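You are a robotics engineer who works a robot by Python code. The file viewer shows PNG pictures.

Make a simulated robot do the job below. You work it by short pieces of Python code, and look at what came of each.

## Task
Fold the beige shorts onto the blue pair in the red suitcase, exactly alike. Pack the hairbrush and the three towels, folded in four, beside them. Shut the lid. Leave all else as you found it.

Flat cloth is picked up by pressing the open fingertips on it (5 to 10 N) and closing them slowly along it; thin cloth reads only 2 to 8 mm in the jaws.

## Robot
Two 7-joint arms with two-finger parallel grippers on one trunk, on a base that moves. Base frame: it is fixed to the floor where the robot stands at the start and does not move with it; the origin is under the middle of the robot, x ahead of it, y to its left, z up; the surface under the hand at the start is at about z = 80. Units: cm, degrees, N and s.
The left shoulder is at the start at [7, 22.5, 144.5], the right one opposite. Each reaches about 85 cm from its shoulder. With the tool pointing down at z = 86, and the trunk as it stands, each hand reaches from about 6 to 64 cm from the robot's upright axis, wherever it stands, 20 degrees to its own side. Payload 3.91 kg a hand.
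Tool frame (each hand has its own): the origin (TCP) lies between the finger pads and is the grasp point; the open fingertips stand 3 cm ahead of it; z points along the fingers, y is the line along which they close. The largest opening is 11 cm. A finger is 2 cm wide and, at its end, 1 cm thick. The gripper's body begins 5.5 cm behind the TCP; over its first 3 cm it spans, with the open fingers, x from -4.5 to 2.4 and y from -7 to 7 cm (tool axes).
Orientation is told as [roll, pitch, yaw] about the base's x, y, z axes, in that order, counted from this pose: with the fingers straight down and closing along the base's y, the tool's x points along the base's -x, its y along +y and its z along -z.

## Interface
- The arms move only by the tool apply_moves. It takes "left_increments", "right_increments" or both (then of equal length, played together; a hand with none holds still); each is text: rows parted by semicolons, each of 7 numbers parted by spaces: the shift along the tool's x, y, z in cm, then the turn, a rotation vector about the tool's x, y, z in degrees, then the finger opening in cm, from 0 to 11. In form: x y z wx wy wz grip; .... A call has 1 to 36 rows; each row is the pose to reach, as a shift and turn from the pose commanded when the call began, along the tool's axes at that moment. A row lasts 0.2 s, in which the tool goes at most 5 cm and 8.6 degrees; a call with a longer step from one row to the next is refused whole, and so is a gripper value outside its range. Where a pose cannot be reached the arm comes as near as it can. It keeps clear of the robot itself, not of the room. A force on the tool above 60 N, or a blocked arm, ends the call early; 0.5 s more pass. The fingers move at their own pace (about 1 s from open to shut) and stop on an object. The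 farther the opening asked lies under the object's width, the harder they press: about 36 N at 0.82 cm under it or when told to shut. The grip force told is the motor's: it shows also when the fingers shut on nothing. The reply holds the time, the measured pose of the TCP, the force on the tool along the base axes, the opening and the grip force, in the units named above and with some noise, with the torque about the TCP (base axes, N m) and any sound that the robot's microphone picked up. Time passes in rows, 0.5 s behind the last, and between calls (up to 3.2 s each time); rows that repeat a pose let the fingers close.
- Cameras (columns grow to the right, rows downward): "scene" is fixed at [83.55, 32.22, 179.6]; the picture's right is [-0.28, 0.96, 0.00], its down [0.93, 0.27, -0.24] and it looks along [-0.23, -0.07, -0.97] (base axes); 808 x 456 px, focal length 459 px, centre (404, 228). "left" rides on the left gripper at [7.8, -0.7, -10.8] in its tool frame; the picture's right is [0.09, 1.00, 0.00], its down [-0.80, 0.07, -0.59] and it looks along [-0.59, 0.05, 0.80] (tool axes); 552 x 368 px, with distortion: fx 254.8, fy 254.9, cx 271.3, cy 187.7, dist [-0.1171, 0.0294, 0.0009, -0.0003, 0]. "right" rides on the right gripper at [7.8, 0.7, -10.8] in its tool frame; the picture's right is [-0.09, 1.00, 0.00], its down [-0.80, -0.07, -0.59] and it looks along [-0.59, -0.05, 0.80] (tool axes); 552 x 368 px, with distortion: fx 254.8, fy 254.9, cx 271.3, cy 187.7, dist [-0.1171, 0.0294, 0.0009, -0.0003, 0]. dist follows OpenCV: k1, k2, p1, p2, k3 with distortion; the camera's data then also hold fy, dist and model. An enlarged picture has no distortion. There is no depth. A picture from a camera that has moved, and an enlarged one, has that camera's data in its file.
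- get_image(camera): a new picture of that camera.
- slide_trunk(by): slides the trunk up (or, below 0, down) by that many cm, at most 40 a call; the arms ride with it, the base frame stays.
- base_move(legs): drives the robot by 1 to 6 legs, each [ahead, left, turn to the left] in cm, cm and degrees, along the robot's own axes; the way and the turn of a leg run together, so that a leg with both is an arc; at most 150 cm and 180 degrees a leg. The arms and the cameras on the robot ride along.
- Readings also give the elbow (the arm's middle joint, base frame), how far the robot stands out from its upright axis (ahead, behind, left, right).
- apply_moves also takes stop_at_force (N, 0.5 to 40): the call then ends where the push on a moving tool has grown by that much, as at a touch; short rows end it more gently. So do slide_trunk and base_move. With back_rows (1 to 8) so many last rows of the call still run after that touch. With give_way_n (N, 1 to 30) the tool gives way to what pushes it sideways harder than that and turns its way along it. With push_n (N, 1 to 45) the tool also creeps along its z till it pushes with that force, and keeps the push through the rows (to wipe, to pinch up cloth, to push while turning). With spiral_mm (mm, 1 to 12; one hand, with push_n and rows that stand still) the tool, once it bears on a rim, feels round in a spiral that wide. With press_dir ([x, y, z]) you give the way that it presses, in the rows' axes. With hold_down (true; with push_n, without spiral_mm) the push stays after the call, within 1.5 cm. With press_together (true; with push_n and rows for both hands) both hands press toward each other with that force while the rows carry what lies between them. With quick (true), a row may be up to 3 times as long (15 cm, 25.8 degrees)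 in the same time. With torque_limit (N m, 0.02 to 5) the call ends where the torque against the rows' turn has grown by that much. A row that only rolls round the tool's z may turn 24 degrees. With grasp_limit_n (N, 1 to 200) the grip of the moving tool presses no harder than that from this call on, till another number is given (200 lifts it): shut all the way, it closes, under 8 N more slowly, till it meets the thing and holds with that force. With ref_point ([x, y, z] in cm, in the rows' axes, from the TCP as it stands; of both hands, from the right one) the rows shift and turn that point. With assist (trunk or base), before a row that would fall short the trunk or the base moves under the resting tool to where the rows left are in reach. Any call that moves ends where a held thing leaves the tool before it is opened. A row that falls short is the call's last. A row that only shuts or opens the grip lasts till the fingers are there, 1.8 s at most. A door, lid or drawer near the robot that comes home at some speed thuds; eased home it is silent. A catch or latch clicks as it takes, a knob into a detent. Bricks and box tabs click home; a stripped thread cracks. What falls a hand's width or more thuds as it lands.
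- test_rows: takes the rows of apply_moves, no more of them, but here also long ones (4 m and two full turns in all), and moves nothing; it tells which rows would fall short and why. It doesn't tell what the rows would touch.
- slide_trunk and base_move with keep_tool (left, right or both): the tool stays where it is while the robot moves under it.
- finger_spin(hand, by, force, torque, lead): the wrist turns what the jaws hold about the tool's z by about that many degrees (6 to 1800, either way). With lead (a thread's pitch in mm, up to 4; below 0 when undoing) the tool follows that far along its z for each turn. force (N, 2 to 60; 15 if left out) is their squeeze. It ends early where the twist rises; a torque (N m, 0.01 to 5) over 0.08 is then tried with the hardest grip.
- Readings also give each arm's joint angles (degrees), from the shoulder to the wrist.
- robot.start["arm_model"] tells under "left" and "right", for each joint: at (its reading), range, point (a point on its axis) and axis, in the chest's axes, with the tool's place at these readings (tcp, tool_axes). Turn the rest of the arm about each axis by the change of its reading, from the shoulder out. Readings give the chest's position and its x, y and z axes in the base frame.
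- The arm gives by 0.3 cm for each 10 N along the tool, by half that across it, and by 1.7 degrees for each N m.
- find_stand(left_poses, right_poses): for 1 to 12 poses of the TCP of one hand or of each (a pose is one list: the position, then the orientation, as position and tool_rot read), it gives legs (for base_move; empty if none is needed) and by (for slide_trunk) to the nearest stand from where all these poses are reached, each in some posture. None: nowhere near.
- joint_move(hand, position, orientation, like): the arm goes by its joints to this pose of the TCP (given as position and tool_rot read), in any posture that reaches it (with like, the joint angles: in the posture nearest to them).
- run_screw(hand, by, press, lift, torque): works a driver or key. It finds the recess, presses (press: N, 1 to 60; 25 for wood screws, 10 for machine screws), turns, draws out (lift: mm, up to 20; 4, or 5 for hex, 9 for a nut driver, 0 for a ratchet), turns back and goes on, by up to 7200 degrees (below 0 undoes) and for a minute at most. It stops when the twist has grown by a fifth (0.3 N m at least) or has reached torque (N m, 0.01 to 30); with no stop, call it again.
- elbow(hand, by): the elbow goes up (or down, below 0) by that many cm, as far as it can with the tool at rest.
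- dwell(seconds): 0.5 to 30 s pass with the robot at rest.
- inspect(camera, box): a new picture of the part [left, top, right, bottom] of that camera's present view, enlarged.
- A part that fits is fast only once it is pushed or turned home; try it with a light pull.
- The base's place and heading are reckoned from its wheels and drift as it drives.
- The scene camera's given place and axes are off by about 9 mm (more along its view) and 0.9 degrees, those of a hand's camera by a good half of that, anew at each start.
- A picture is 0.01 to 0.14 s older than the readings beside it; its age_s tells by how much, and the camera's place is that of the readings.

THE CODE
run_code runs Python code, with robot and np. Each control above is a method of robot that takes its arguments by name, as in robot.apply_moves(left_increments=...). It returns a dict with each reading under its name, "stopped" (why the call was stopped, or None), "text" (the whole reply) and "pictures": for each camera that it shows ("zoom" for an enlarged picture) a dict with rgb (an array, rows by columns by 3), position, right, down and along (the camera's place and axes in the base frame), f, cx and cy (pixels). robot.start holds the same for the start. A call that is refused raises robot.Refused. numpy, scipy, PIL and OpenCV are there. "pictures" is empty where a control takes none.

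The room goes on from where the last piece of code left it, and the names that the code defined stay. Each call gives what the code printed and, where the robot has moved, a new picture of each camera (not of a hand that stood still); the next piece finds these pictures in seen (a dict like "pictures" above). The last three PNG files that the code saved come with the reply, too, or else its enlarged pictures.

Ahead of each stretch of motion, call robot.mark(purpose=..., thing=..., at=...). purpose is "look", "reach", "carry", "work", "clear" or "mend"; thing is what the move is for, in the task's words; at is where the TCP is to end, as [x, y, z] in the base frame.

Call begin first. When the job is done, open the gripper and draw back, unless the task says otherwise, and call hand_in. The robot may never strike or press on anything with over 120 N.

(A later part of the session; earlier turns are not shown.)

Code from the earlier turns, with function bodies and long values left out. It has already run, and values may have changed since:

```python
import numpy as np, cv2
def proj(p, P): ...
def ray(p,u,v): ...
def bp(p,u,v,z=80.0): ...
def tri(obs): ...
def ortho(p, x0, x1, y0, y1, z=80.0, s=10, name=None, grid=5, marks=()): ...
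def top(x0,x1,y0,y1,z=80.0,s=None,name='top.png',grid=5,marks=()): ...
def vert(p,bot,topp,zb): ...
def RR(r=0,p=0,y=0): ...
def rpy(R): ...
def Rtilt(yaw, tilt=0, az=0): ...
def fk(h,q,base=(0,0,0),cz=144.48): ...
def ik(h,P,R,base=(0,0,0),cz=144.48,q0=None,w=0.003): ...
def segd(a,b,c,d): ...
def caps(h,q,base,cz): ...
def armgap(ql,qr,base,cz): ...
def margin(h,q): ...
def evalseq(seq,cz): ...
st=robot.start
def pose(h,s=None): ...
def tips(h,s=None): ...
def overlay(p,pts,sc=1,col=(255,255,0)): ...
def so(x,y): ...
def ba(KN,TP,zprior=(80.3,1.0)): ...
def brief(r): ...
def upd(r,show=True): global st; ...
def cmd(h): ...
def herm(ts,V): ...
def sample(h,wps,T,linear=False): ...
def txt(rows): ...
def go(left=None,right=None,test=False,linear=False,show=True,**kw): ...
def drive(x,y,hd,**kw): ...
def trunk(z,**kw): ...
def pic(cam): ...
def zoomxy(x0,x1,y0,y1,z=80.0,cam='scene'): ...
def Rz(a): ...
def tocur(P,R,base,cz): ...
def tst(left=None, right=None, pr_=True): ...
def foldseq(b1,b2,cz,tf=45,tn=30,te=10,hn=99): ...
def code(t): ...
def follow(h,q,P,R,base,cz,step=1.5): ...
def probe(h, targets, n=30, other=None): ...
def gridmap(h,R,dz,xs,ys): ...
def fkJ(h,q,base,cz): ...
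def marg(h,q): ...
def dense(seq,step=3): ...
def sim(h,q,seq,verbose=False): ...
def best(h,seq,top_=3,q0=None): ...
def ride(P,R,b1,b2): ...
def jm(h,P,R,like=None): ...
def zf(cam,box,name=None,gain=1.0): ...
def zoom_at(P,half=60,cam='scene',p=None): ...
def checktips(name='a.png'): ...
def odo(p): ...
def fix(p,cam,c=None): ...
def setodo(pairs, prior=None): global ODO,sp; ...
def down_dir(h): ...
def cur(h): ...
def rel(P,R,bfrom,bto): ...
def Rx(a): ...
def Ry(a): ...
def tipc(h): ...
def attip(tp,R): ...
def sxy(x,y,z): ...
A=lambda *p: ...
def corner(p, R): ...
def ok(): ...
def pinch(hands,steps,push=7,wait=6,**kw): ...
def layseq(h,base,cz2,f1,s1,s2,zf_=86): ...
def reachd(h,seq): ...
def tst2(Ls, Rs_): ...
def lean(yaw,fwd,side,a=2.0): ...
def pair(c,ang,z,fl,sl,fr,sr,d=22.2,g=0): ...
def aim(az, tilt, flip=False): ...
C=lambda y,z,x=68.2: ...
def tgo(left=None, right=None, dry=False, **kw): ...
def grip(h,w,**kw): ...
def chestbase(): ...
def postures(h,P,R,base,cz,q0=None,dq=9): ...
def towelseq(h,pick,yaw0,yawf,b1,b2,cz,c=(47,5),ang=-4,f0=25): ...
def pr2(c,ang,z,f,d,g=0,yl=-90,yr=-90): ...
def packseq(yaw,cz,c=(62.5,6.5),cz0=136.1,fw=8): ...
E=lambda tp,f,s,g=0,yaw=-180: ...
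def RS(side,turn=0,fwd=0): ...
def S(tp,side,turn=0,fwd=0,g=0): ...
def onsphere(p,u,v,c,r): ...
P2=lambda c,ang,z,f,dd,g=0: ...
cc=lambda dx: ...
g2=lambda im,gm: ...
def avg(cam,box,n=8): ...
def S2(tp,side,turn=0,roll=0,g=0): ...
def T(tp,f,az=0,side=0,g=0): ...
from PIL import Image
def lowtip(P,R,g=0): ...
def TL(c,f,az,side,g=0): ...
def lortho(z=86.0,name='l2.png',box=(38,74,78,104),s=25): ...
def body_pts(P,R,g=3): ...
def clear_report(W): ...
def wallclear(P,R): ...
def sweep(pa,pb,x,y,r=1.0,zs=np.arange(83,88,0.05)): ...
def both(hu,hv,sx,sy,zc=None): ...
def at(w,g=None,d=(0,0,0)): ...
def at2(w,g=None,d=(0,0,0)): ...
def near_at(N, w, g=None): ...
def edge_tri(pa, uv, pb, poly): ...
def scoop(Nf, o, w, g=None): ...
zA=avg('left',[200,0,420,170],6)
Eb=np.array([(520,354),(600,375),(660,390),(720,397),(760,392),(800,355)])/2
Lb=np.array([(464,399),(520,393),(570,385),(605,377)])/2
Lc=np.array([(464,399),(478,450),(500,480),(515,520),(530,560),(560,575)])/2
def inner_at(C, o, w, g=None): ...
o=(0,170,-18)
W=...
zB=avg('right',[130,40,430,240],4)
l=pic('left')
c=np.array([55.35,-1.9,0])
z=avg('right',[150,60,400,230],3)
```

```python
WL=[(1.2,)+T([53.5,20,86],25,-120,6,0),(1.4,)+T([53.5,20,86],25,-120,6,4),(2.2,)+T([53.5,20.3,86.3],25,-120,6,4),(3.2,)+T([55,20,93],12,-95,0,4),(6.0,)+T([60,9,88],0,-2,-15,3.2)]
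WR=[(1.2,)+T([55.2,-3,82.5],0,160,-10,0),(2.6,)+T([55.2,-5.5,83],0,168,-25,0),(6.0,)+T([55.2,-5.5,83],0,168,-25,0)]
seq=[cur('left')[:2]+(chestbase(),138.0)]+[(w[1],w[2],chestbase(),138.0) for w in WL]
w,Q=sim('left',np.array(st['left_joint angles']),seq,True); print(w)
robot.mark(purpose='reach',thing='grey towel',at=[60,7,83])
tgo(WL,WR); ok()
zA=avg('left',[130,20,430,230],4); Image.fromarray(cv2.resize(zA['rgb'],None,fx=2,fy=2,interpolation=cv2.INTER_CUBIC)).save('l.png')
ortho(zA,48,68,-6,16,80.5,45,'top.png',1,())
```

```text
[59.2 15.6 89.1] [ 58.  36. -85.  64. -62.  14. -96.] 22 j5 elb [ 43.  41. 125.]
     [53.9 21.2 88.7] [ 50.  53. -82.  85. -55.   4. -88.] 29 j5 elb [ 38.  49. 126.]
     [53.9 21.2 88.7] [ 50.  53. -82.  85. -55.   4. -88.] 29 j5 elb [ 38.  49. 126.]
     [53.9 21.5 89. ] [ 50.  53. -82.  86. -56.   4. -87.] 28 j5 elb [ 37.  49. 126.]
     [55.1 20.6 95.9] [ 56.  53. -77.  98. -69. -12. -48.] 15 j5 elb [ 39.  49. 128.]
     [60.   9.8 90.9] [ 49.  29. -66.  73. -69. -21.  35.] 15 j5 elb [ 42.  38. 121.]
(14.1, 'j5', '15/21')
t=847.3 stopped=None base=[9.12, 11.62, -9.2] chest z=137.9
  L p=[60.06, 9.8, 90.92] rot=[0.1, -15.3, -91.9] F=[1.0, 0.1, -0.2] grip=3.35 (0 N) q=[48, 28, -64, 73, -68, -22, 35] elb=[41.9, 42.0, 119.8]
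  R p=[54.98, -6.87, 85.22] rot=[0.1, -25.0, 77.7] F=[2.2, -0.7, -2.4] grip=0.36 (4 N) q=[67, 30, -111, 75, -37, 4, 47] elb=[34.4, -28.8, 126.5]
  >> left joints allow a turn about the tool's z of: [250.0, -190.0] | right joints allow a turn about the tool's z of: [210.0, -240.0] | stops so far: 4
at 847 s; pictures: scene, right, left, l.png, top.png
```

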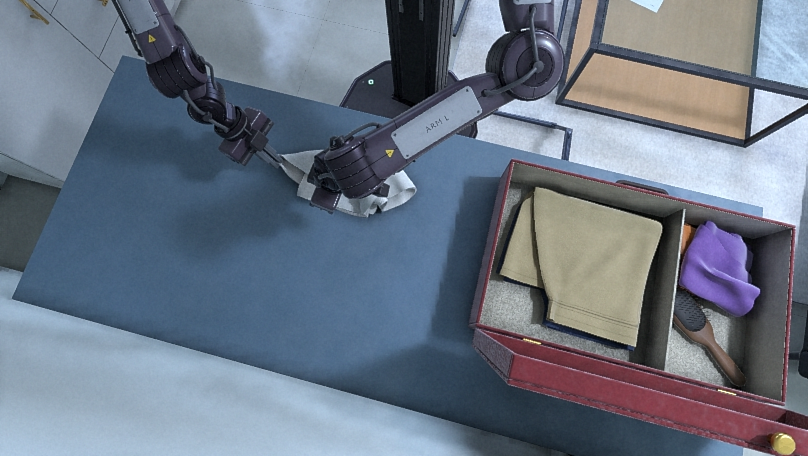

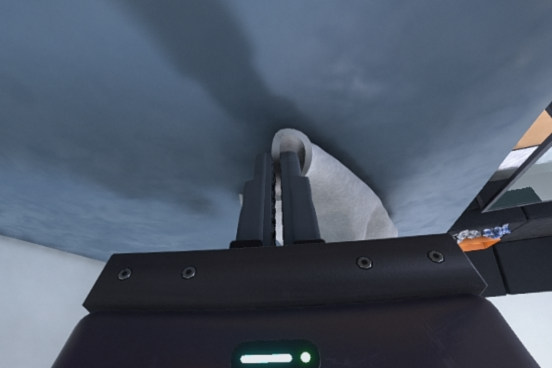

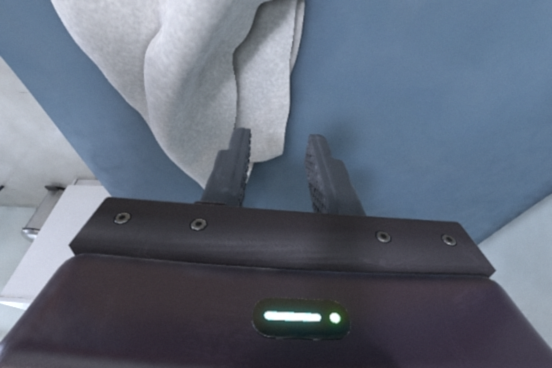

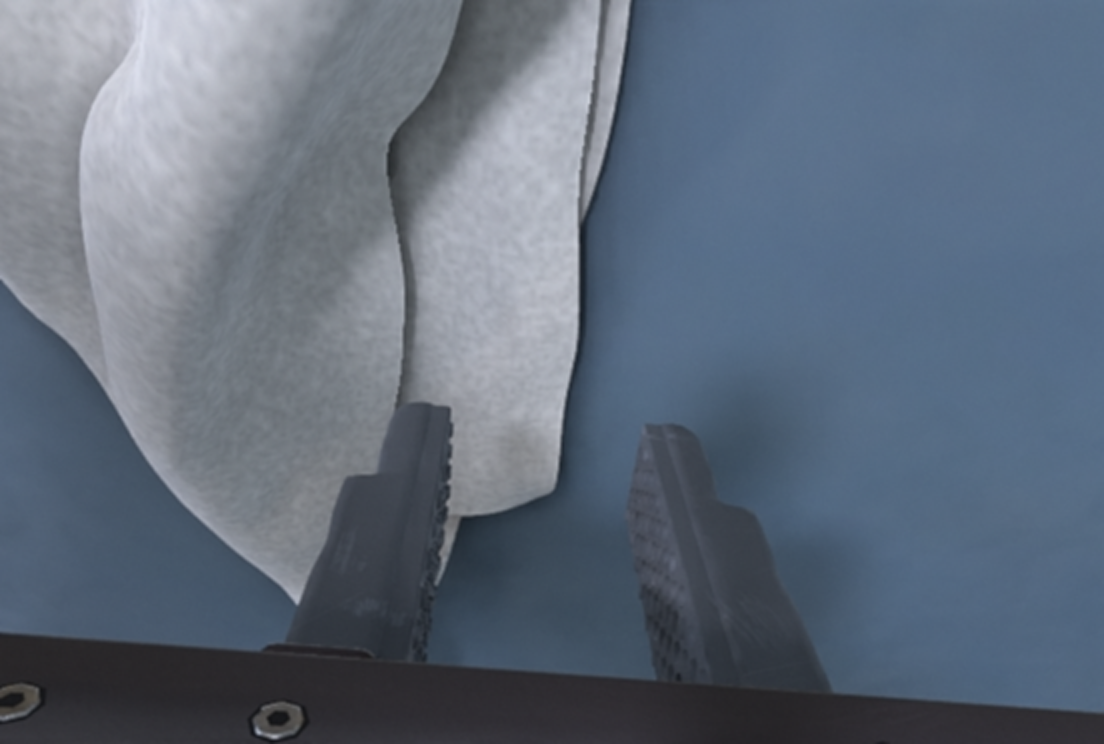

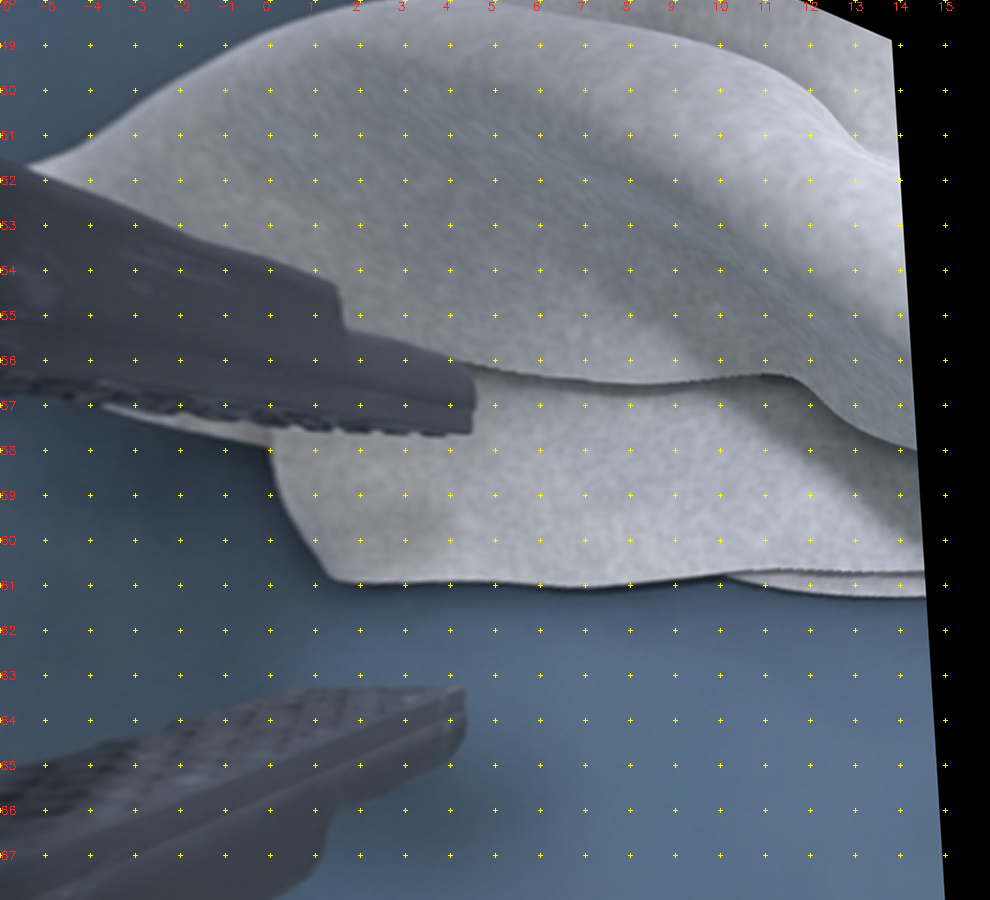

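```python
tgo([(1.0,)+T([60.25,3.0,83],0,0,-13,2.8),(1.8,)+T([60.25,2.5,80.9],0,0,-12,2.8)]); ok()
pinch(['left'],[2.4,2.0,1.6,1.2,0,0,0,0],push=6,wait=6,grasp_limit_n=30)
grip('right',0,grasp_limit_n=30)
z=avg('left',[150,40,400,230],3); Image.fromarray(cv2.resize(z['rgb'],None,fx=1.5,fy=1.5,interpolation=cv2.INTER_CUBIC)).save('l.png')
```

```text
t=850.2 stopped=None base=[9.12, 11.62, -9.2] chest z=137.9
  L p=[60.25, 3.11, 83.87] rot=[-0.3, -12.5, -90.1] F=[1.3, -2.6, -0.5] grip=2.95 (0 N) q=[49, 11, -70, 50, -59, -23, 29] elb=[42.6, 33.0, 118.4]
  R p=[54.97, -6.87, 85.21] rot=[0.1, -25.1, 77.7] F=[2.1, -0.9, -2.1] grip=0.36 (3 N) q=[67, 30, -111, 75, -37, 4, 47] elb=[34.4, -28.8, 126.5]
  >> left joints allow a turn about the tool's z of: [260.0, -210.0] | stops so far: 4
t=858.3 stopped=None base=[9.12, 11.62, -9.2] chest z=137.9
  L p=[60.25, 2.98, 83.58] rot=[-0.2, -12.3, -89.8] F=[0.6, -0.9, 5.8] grip=0.00 (14 N) q=[49, 10, -71, 49, -58, -23, 29] elb=[42.5, 32.6, 118.3]
  R p=[54.95, -6.87, 85.23] rot=[0.1, -25.1, 77.7] F=[2.6, -1.2, -2.3] grip=0.36 (4 N) q=[67, 30, -111, 75, -37, 4, 47] elb=[34.5, -28.7, 126.5]
  >> left joints allow a turn about the tool's z of: [260.0, -210.0] | stops so far: 4
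t=859.0 stopped=None base=[9.12, 11.62, -9.2] chest z=137.9
  L p=[60.25, 2.98, 83.58] rot=[-0.2, -12.3, -89.8] F=[0.5, -1.1, 6.3] grip=0.00 (14 N) q=[49, 10, -71, 49, -58, -23, 29] elb=[42.5, 32.6, 118.3]
  R p=[54.94, -6.9, 85.25] rot=[0.0, -25.2, 77.6] F=[2.5, -1.1, -2.2] grip=0.25 (36 N) q=[67, 30, -110, 75, -37, 4, 47] elb=[34.4, -28.8, 126.5]
  >> right joints allow a turn about the tool's z of: [210.0, -240.0] | stops so far: 4
at 859 s; pictures: scene, left, l.png
```

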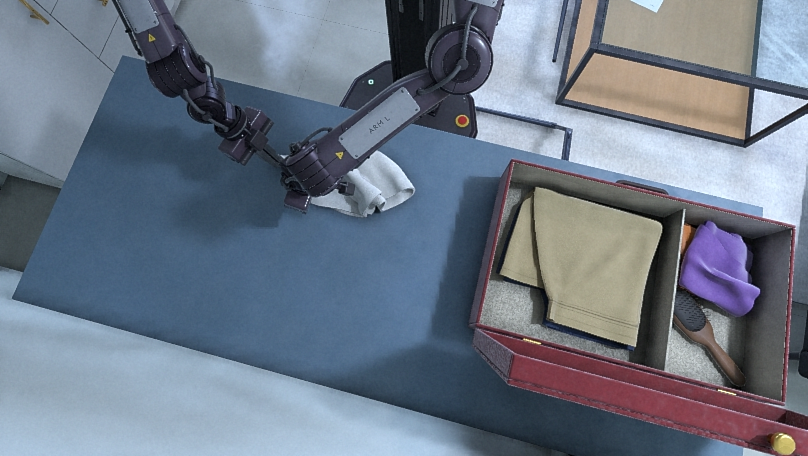

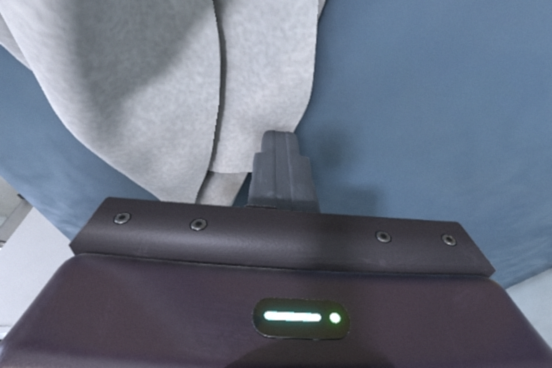

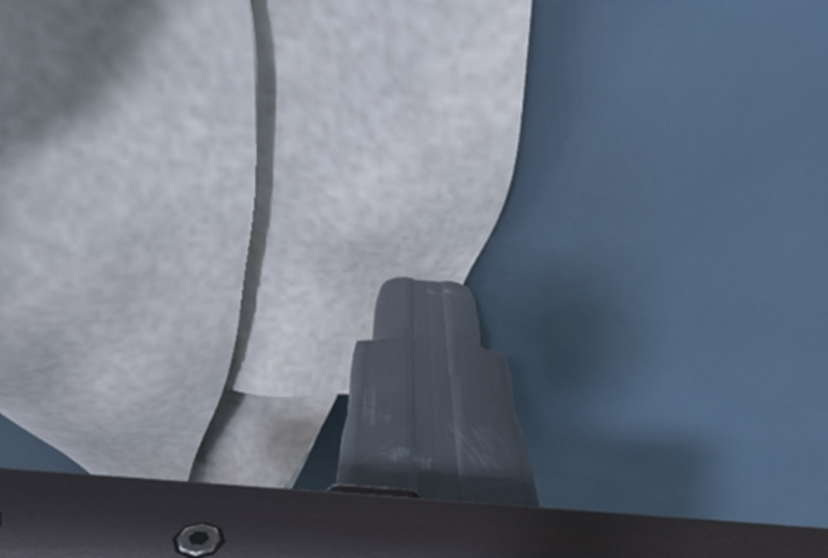

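```python
robot.mark(purpose='mend',thing='grey towel',at=[60.6,3,83.4])
tgo([(0.6,)+T([60.25,2.5,82.2],-4,0,-11,0),(1.6,)+T([60.2,2.4,83.0],-14,0,-8,3.4)]); ok()
zA=avg('left',[130,20,430,230],4)
ortho(zA,54,66,-3,9,80.5,70,'top.png',1,())
print(tips('left').round(2))
```

```text
t=861.8 stopped=None base=[9.12, 11.62, -9.2] chest z=137.8
  L p=[60.97, 2.88, 85.57] rot=[-14.5, -7.9, -90.4] F=[1.0, -1.8, -1.1] grip=3.35 (0 N) q=[54, -8, -28, 9, -64, -52, -6] elb=[43.39, 23.9, 121.6]
  R p=[54.99, -6.95, 85.24] rot=[0.1, -25.2, 77.6] F=[1.4, -1.7, -0.6] grip=0.25 (36 N) q=[67, 30, -110, 76, -37, 4, 48] elb=[34.4, -28.9, 126.5]
  >> left joints allow a turn about the tool's z of: [160.0, -180.0] | stops so far: 4
[[58.59  1.56 83.25]
 [58.6   3.55 82.97]
 [57.63  3.59 83.22]
 [57.62  1.61 83.49]
 [61.83  1.43 82.42]
 [61.84  3.41 82.14]
 [62.81  3.37 81.89]
 [62.8   1.39 82.17]]
at 862 s; pictures: scene, left, top.png
```

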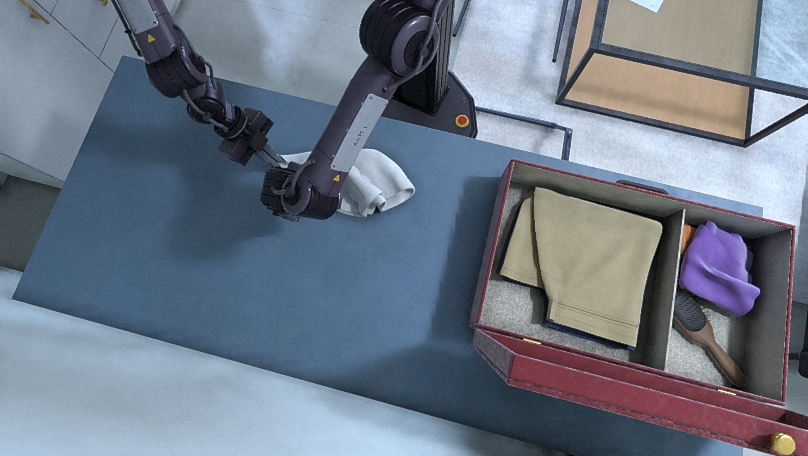

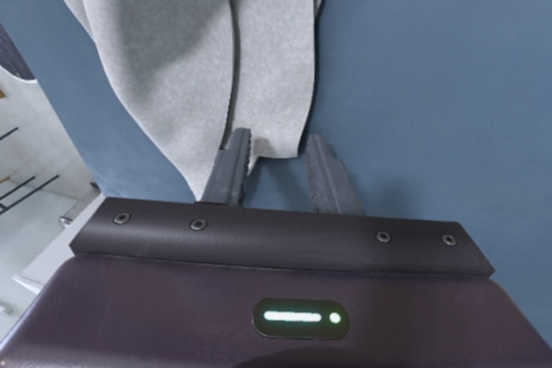

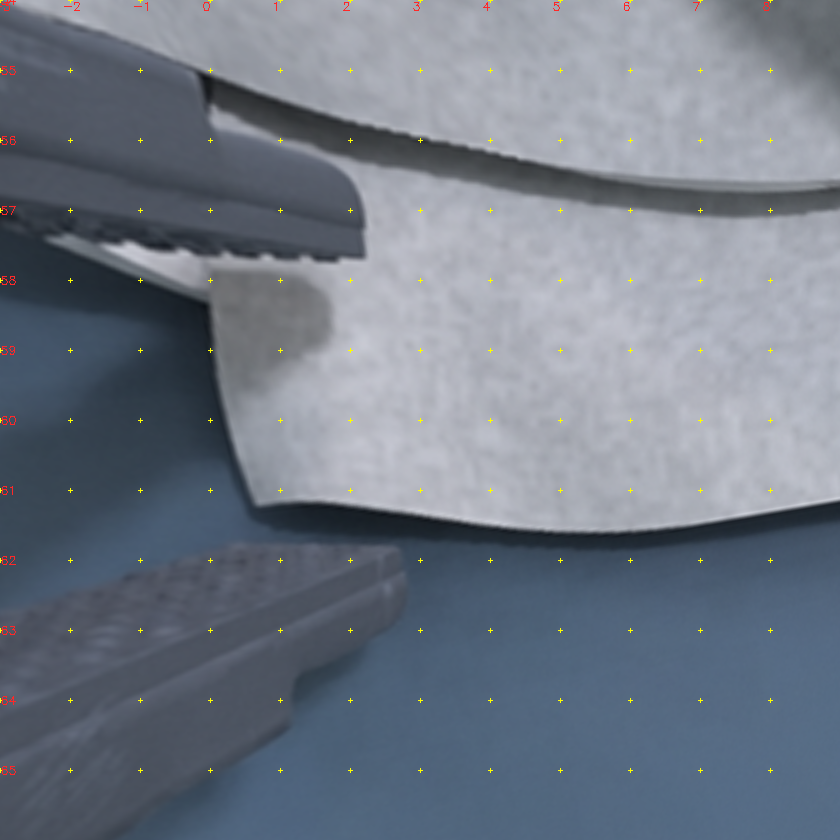

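```python
import inspect as _insp
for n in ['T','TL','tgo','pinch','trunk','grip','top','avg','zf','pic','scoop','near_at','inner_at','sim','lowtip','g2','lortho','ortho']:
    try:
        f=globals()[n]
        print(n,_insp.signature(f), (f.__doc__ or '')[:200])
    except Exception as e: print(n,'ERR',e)
print(tips('left'),tips('right'))
print({k:v for k,v in st.items() if k not in ('pictures','text')})
from PIL import Image
for c in ['scene','left','right']:
    p=robot.get_image(camera=c)['pictures'][c]
    Image.fromarray(p['rgb']).resize((p['rgb'].shape[1]*2,p['rgb'].shape[0]*2),Image.LANCZOS).save(f'now_{c}.png')
```

```text
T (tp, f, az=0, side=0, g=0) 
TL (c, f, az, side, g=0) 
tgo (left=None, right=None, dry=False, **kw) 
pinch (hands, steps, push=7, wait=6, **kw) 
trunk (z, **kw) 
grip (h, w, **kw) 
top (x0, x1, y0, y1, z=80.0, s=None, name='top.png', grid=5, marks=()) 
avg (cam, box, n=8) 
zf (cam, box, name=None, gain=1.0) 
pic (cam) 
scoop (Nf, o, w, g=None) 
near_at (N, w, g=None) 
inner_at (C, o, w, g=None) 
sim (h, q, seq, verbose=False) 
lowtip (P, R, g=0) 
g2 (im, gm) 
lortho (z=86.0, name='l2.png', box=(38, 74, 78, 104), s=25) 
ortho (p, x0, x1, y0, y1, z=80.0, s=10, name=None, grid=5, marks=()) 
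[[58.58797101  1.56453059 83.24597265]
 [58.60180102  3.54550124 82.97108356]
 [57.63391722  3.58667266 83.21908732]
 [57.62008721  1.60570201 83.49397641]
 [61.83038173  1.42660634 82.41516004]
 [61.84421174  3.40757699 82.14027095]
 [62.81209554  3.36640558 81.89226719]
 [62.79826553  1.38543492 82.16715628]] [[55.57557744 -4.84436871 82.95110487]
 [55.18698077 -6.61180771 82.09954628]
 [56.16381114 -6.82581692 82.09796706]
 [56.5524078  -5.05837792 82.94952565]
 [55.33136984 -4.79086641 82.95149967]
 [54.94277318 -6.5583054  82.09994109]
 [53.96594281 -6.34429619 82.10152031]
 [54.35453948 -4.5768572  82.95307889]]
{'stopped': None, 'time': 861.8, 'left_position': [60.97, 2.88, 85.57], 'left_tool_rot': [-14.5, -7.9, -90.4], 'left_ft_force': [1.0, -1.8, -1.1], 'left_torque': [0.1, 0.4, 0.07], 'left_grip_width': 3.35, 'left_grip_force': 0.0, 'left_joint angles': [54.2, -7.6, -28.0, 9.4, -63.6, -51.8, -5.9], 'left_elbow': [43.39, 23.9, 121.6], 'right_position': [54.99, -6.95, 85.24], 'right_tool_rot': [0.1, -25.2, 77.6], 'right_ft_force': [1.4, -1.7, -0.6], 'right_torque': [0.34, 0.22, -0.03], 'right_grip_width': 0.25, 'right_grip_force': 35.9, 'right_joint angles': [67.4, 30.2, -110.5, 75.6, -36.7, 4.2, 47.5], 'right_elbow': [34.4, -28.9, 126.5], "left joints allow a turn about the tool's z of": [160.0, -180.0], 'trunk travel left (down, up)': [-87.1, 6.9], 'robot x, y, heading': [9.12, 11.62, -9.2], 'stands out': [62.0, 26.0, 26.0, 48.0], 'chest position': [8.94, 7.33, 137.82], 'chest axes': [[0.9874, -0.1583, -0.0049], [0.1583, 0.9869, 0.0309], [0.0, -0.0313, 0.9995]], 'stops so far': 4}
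at 862 s; pictures: now_scene.png, now_left.png, now_right.png
```

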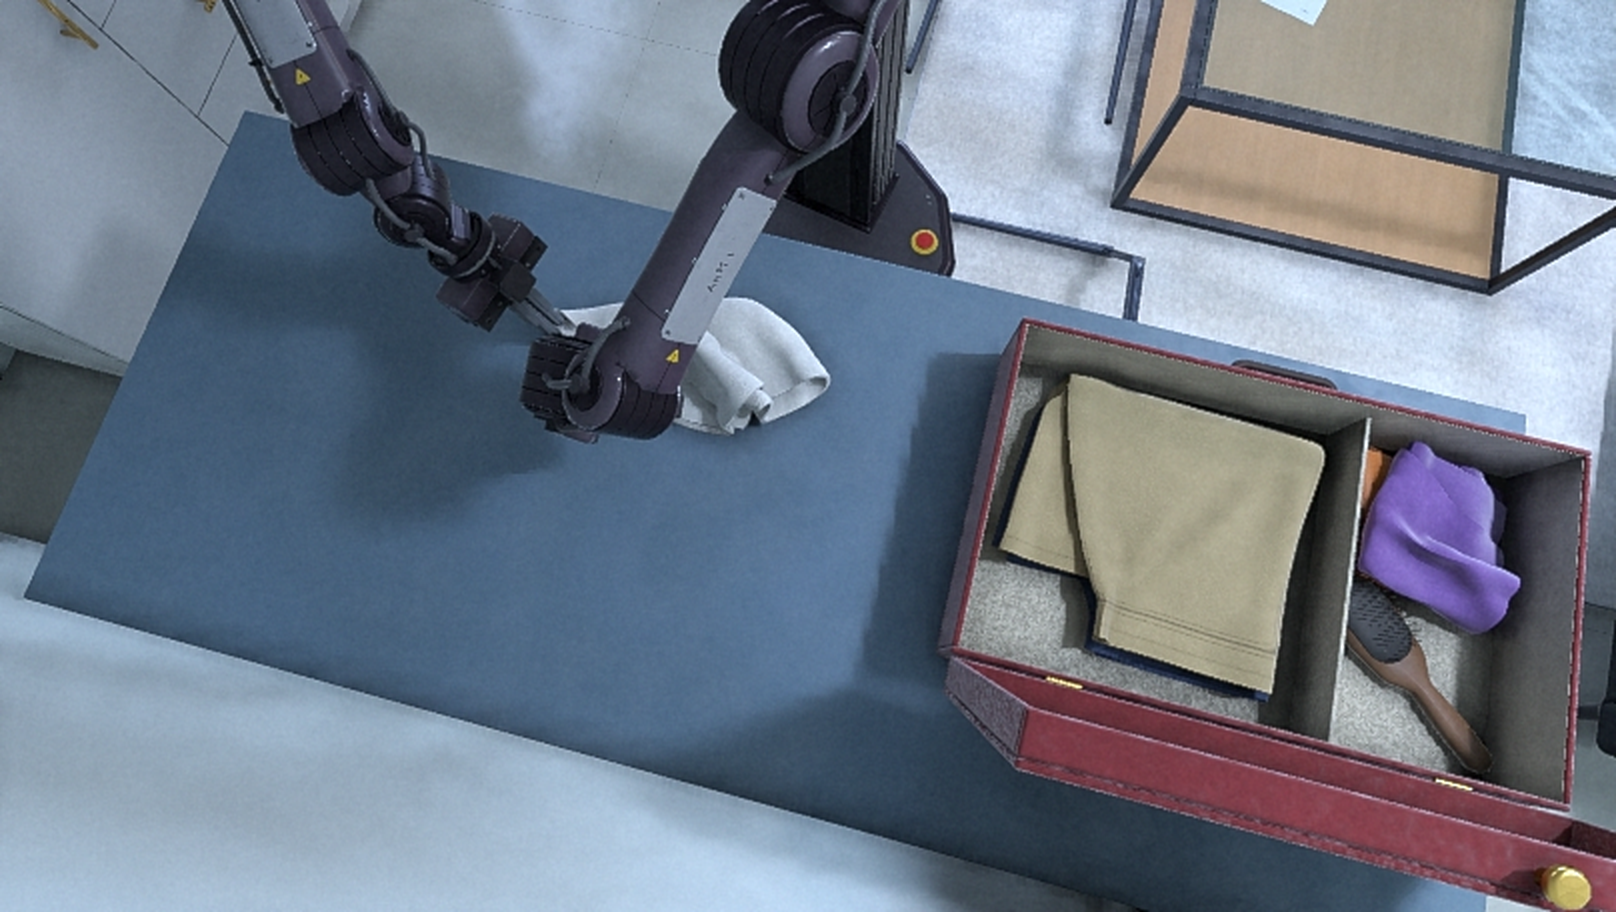

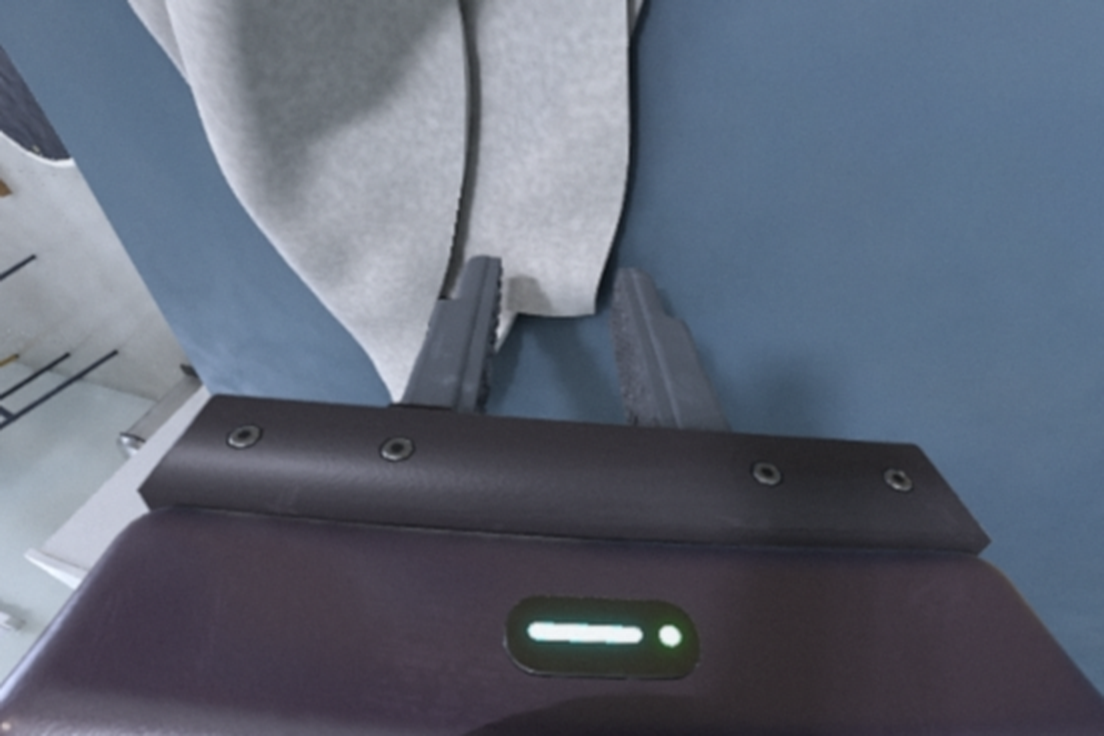

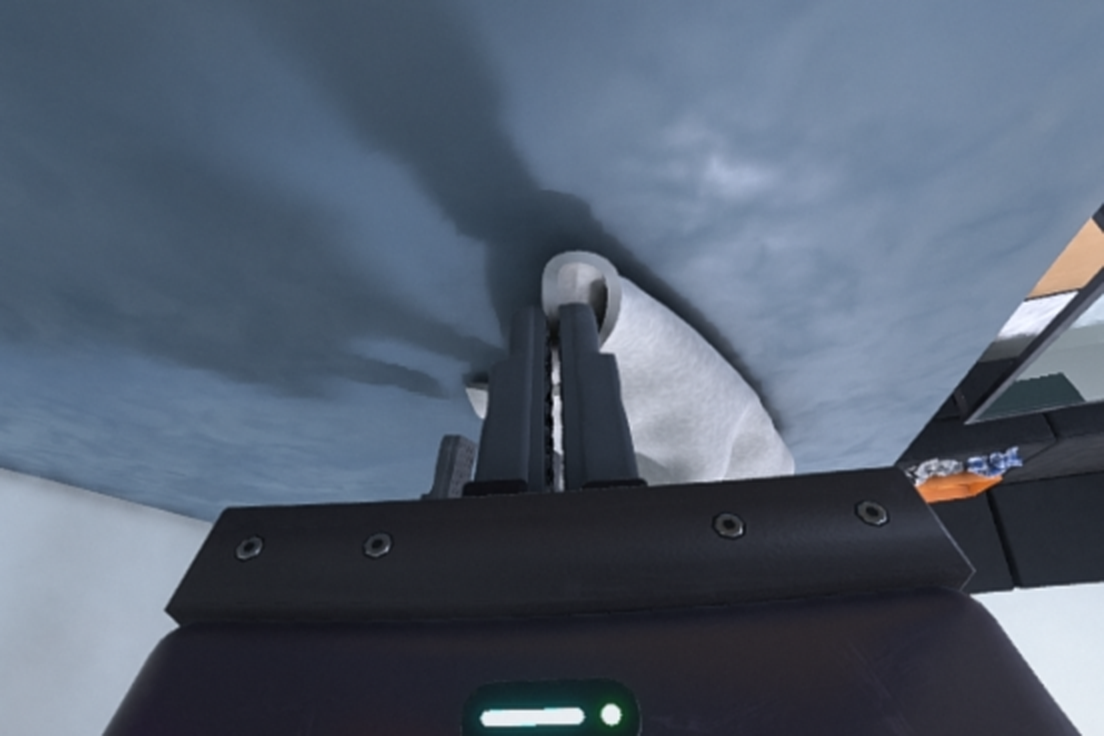

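```python
import dis, io
p=pic('left')
ortho(p,50,68,-6,14,80.4,45,'o1.png',1,())
```

```text
at 862 s; pictures: o1.png
```

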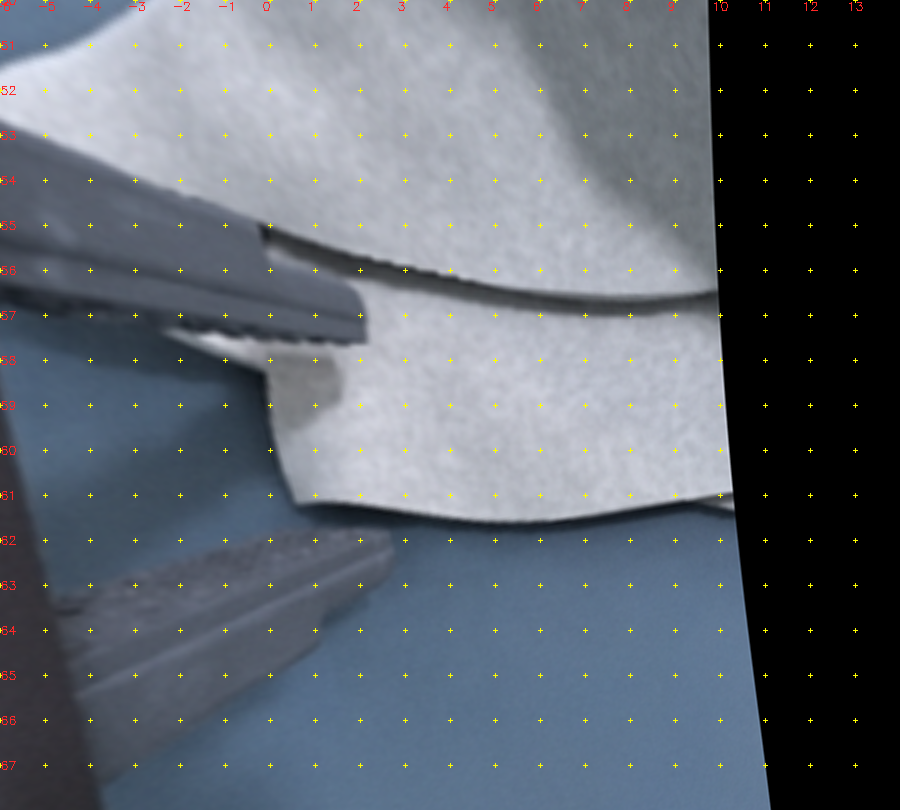

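```python
robot.mark(purpose='reach',thing='grey towel',at=[61.0,1.9,84])
trunk(130,keep_tool='both')
print(st['left_joint angles'],st['right_joint angles'],st['chest position'])
tgo(left=[(0.8,)+T([60.75,1.9,81.5],-5,0,-1,2.6)])
print(tips('left').round(2)); print(st['left_ft_force'],st['left_grip_width'],st['left_joint angles'])
p=avg('left',[170,60,400,220],4) if False else pic('left')
ortho(p,54,66,-4,10,80.4,60,'o1.png',1,())
zf('left',[190,70,370,210],'z1.png')
```

```text
t=863.6 stopped=None base=[9.12, 11.62, -9.2] chest z=131.0
  L p=[61.01, 2.99, 85.55] rot=[-14.3, -8.0, -90.1] F=[0.9, -0.2, -0.4] grip=3.35 (0 N) q=[52, -3, -28, 28, -86, -55, 18] elb=[43.4, 26.1, 113.8]
  R p=[54.99, -6.9, 85.3] rot=[0.4, -25.0, 77.8] F=[2.4, -1.3, -1.5] grip=0.25 (36 N) q=[76, 35, -110, 87, -43, 4, 53] elb=[34.1, -31.2, 123.6]
  >> left hand out of reach, approached as far as the arm can: row 1 | stops so far: 4
[52.3, -3.4, -27.5, 27.8, -85.7, -55.3, 18.3] [75.6, 35.2, -109.5, 86.8, -42.9, 3.8, 52.8] [8.94, 7.57, 130.96]
t=865.3 stopped=None base=[9.12, 11.62, -9.2] chest z=131.0
  L p=[60.92, 1.96, 84.55] rot=[-4.9, -1.0, -90.1] F=[1.1, -1.2, -1.0] grip=2.56 (0 N) q=[47, -3, -35, 40, -81, -62, 25] elb=[41.8, 26.4, 111.5]
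  R p=[54.97, -6.87, 85.25] rot=[0.4, -25.0, 77.9] F=[2.6, -1.5, -1.7] grip=0.25 (36 N) q=[76, 35, -110, 87, -43, 4, 53] elb=[34.1, -31.1, 123.6]
  >> left joints allow a turn about the tool's z of: [260.0, -130.0] | stops so far: 4
[[59.39  0.91 81.69]
 [59.39  2.91 81.65]
 [58.39  2.92 81.74]
 [58.39  0.92 81.77]
 [61.94  0.9  81.47]
 [61.94  2.9  81.43]
 [62.94  2.9  81.35]
 [62.93  0.9  81.38]]
[1.1, -1.2, -1.0] 2.56 [47.2, -3.0, -34.8, 40.1, -81.3, -61.5, 24.9]
at 865 s; pictures: scene, left, o1.png, z1.png
```

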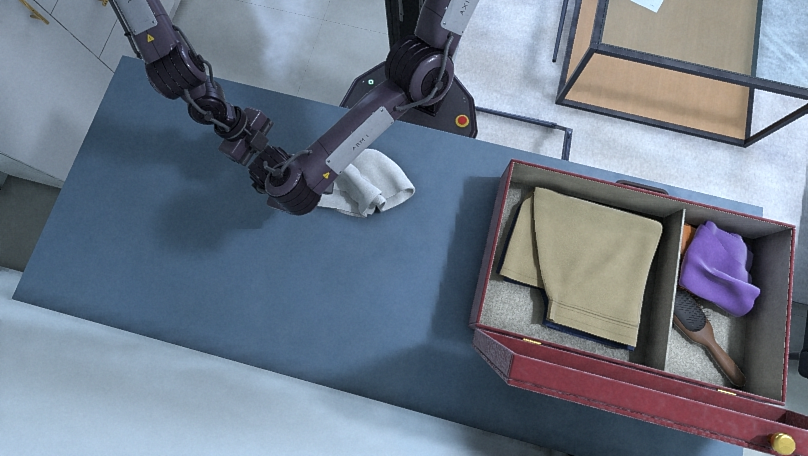

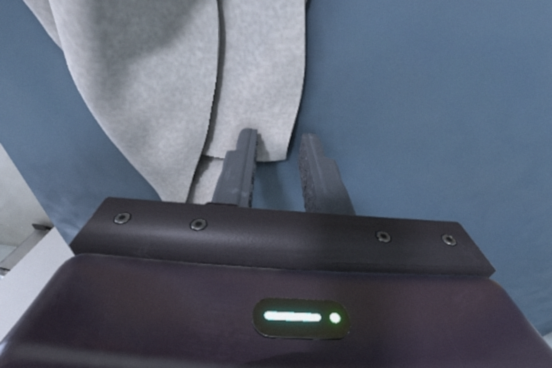

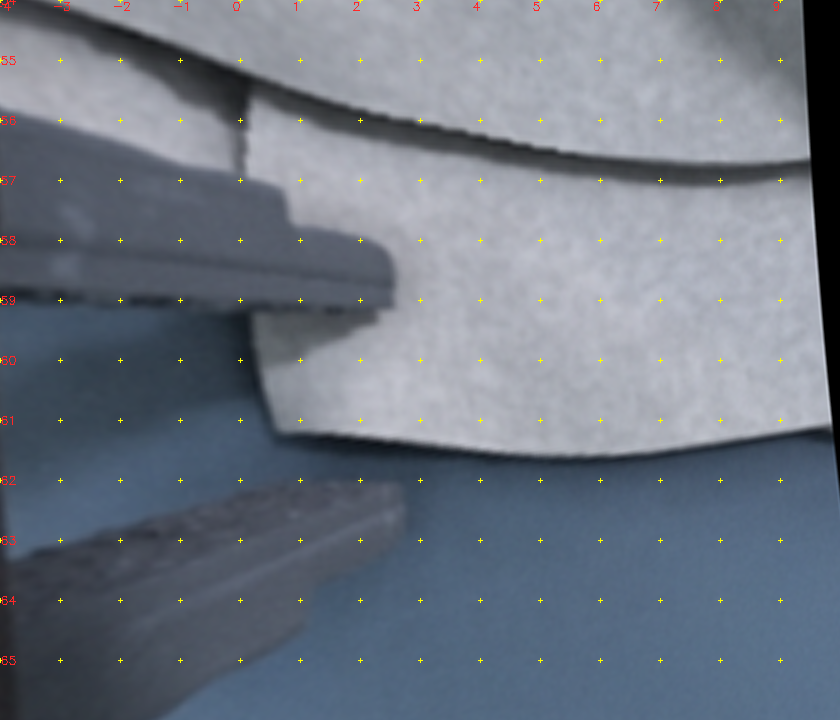

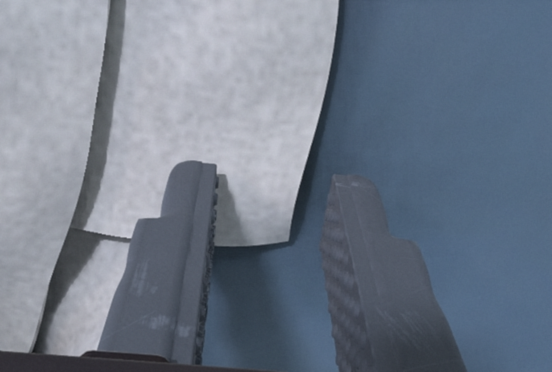

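```python
tgo(left=[(0.6,)+T([60.75,1.9,80.45],-5,0,-1,2.6)])
print(tips('left').round(2)[[0,4,7]])
r=pinch(['left'],[2.3,2.0,1.7,1.4,1.1,0.8,0.4,0,0,0,0],push=8,wait=6)
print(tips('left').round(2)[[0,4,7]])
zf('left',[190,70,370,210],'z1.png')
```

```text
t=866.3 stopped=None base=[9.12, 11.62, -9.2] chest z=131.0
  L p=[60.91, 1.92, 83.52] rot=[-5.0, -1.1, -90.0] F=[0.8, -1.8, 3.4] grip=2.56 (0 N) q=[47, -3, -36, 39, -78, -60, 22] elb=[41.7, 26.3, 111.51]
  R p=[54.96, -6.86, 85.25] rot=[0.3, -25.0, 77.9] F=[2.8, -1.0, -2.0] grip=0.25 (36 N) q=[76, 35, -110, 87, -43, 4, 53] elb=[34.1, -31.1, 123.6]
  >> left joints allow a turn about the tool's z of: [260.0, -130.0] | stops so far: 4
[[59.37  0.86 80.66]
 [61.92  0.86 80.44]
 [62.92  0.86 80.35]]
t=871.5 stopped=stopped in row 13 (left hand): the held thing left the tool; the commanded pose is now the measured one base=[9.12, 11.62, -9.2] chest z=130.9
  L p=[61.02, 1.72, 83.54] rot=[-5.0, -1.1, -89.8] F=[0.9, -1.0, 3.5] grip=0.47 (2 N) q=[47, -3, -36, 38, -78, -60, 22] elb=[41.7, 26.2, 111.6]
  R p=[54.99, -6.87, 85.31] rot=[0.2, -25.2, 77.8] F=[3.6, -1.1, -1.7] grip=0.25 (36 N) q=[76, 35, -109, 87, -43, 4, 53] elb=[34.0, -31.2, 123.6]
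  >> left joints allow a turn about the tool's z of: [260.0, -130.0] | stops so far: 4 | stopped in row 13 (left hand): the held thing left the tool; the commanded pose is now the measured one
[[60.53  0.66 80.59]
 [61.    0.66 80.55]
 [61.99  0.66 80.46]]
at 872 s; pictures: scene, left, z1.png
```

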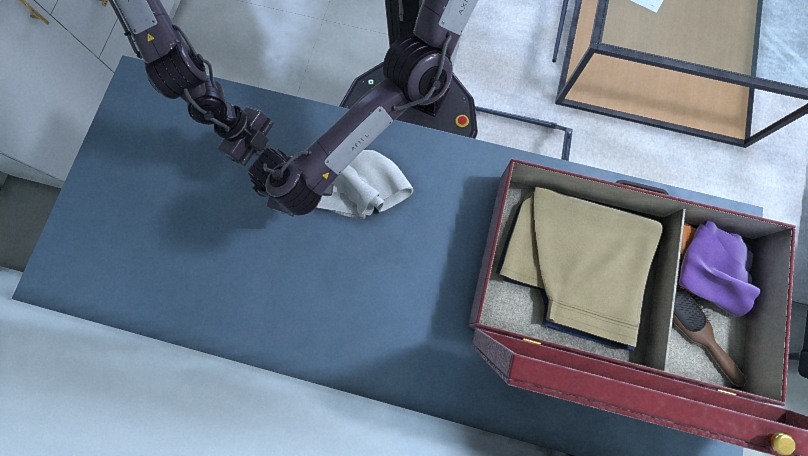

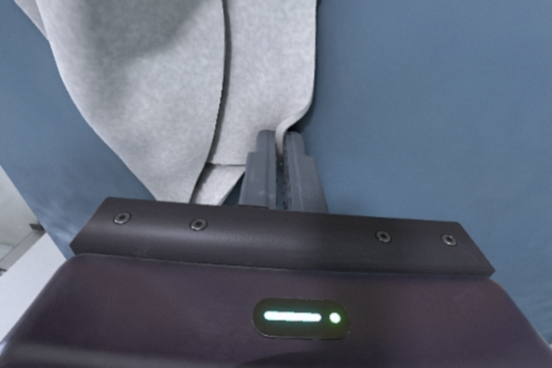

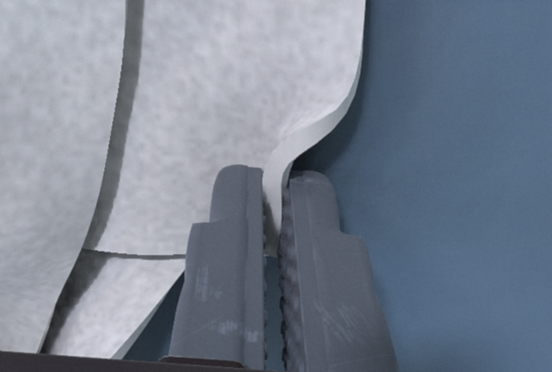

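```python
r=grip('left',0)
print(st['left_grip_width'],st['left_grip_force'])
zf('left',[230,100,330,200],'z1.png')
```

```text
t=872.3 stopped=None base=[9.12, 11.62, -9.2] chest z=131.0
  L p=[60.98, 1.74, 83.59] rot=[-4.9, -1.4, -89.9] F=[2.1, -1.9, 2.3] grip=0.25 (34 N) q=[47, -3, -36, 39, -78, -60, 22] elb=[41.7, 26.4, 111.4]
  R p=[54.95, -6.85, 85.35] rot=[0.2, -25.2, 77.8] F=[3.6, -0.9, -2.7] grip=0.25 (36 N) q=[76, 35, -109, 87, -43, 4, 53] elb=[34.0, -31.2, 123.6]
  >> left joints allow a turn about the tool's z of: [260.0, -130.0] | stops so far: 4
0.25 34.3
at 872 s; pictures: scene, z1.png
```

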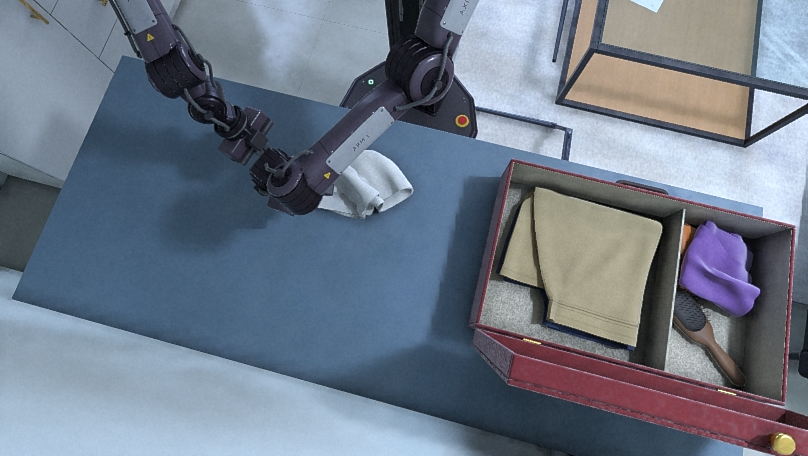

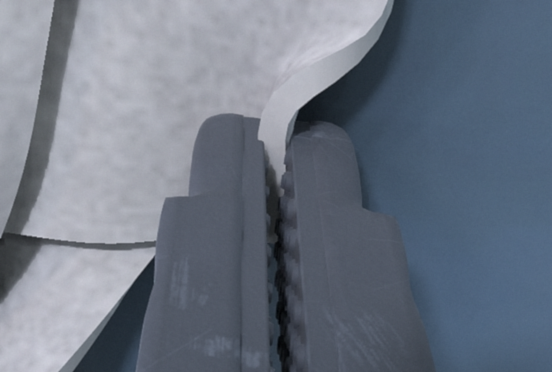

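```python
robot.mark(purpose='work',thing='grey towel',at=[61,1.7,94])
trunk(141)
print(st['left_grip_width'],st['left_grip_force'],st['right_grip_width'])
print(tipc('left'),tipc('right'))
zf('left',[170,40,400,220],'z1.png')
zf('scene',[230,100,460,250],'z2.png')
```

```text
t=874.1 stopped=None base=[9.12, 11.62, -9.2] chest z=141.1
  L p=[60.93, 1.77, 93.46] rot=[-4.9, -1.3, -89.9] F=[0.2, -0.6, -1.3] grip=0.25 (34 N) q=[46, -3, -36, 40, -78, -61, 22] elb=[41.5, 26.6, 121.3]
  R p=[54.93, -6.85, 95.34] rot=[0.2, -25.2, 77.8] F=[2.9, -0.3, 0.7] grip=0.25 (36 N) q=[75, 35, -109, 87, -43, 3, 53] elb=[34.1, -31.1, 133.6]
  >> stops so far: 4
0.25 33.9 0.25
[60.67386798  1.70173961 90.47173346] [55.18969607 -5.59930428 92.62553538]
at 874 s; pictures: scene, right, left, z1.png, z2.png
```

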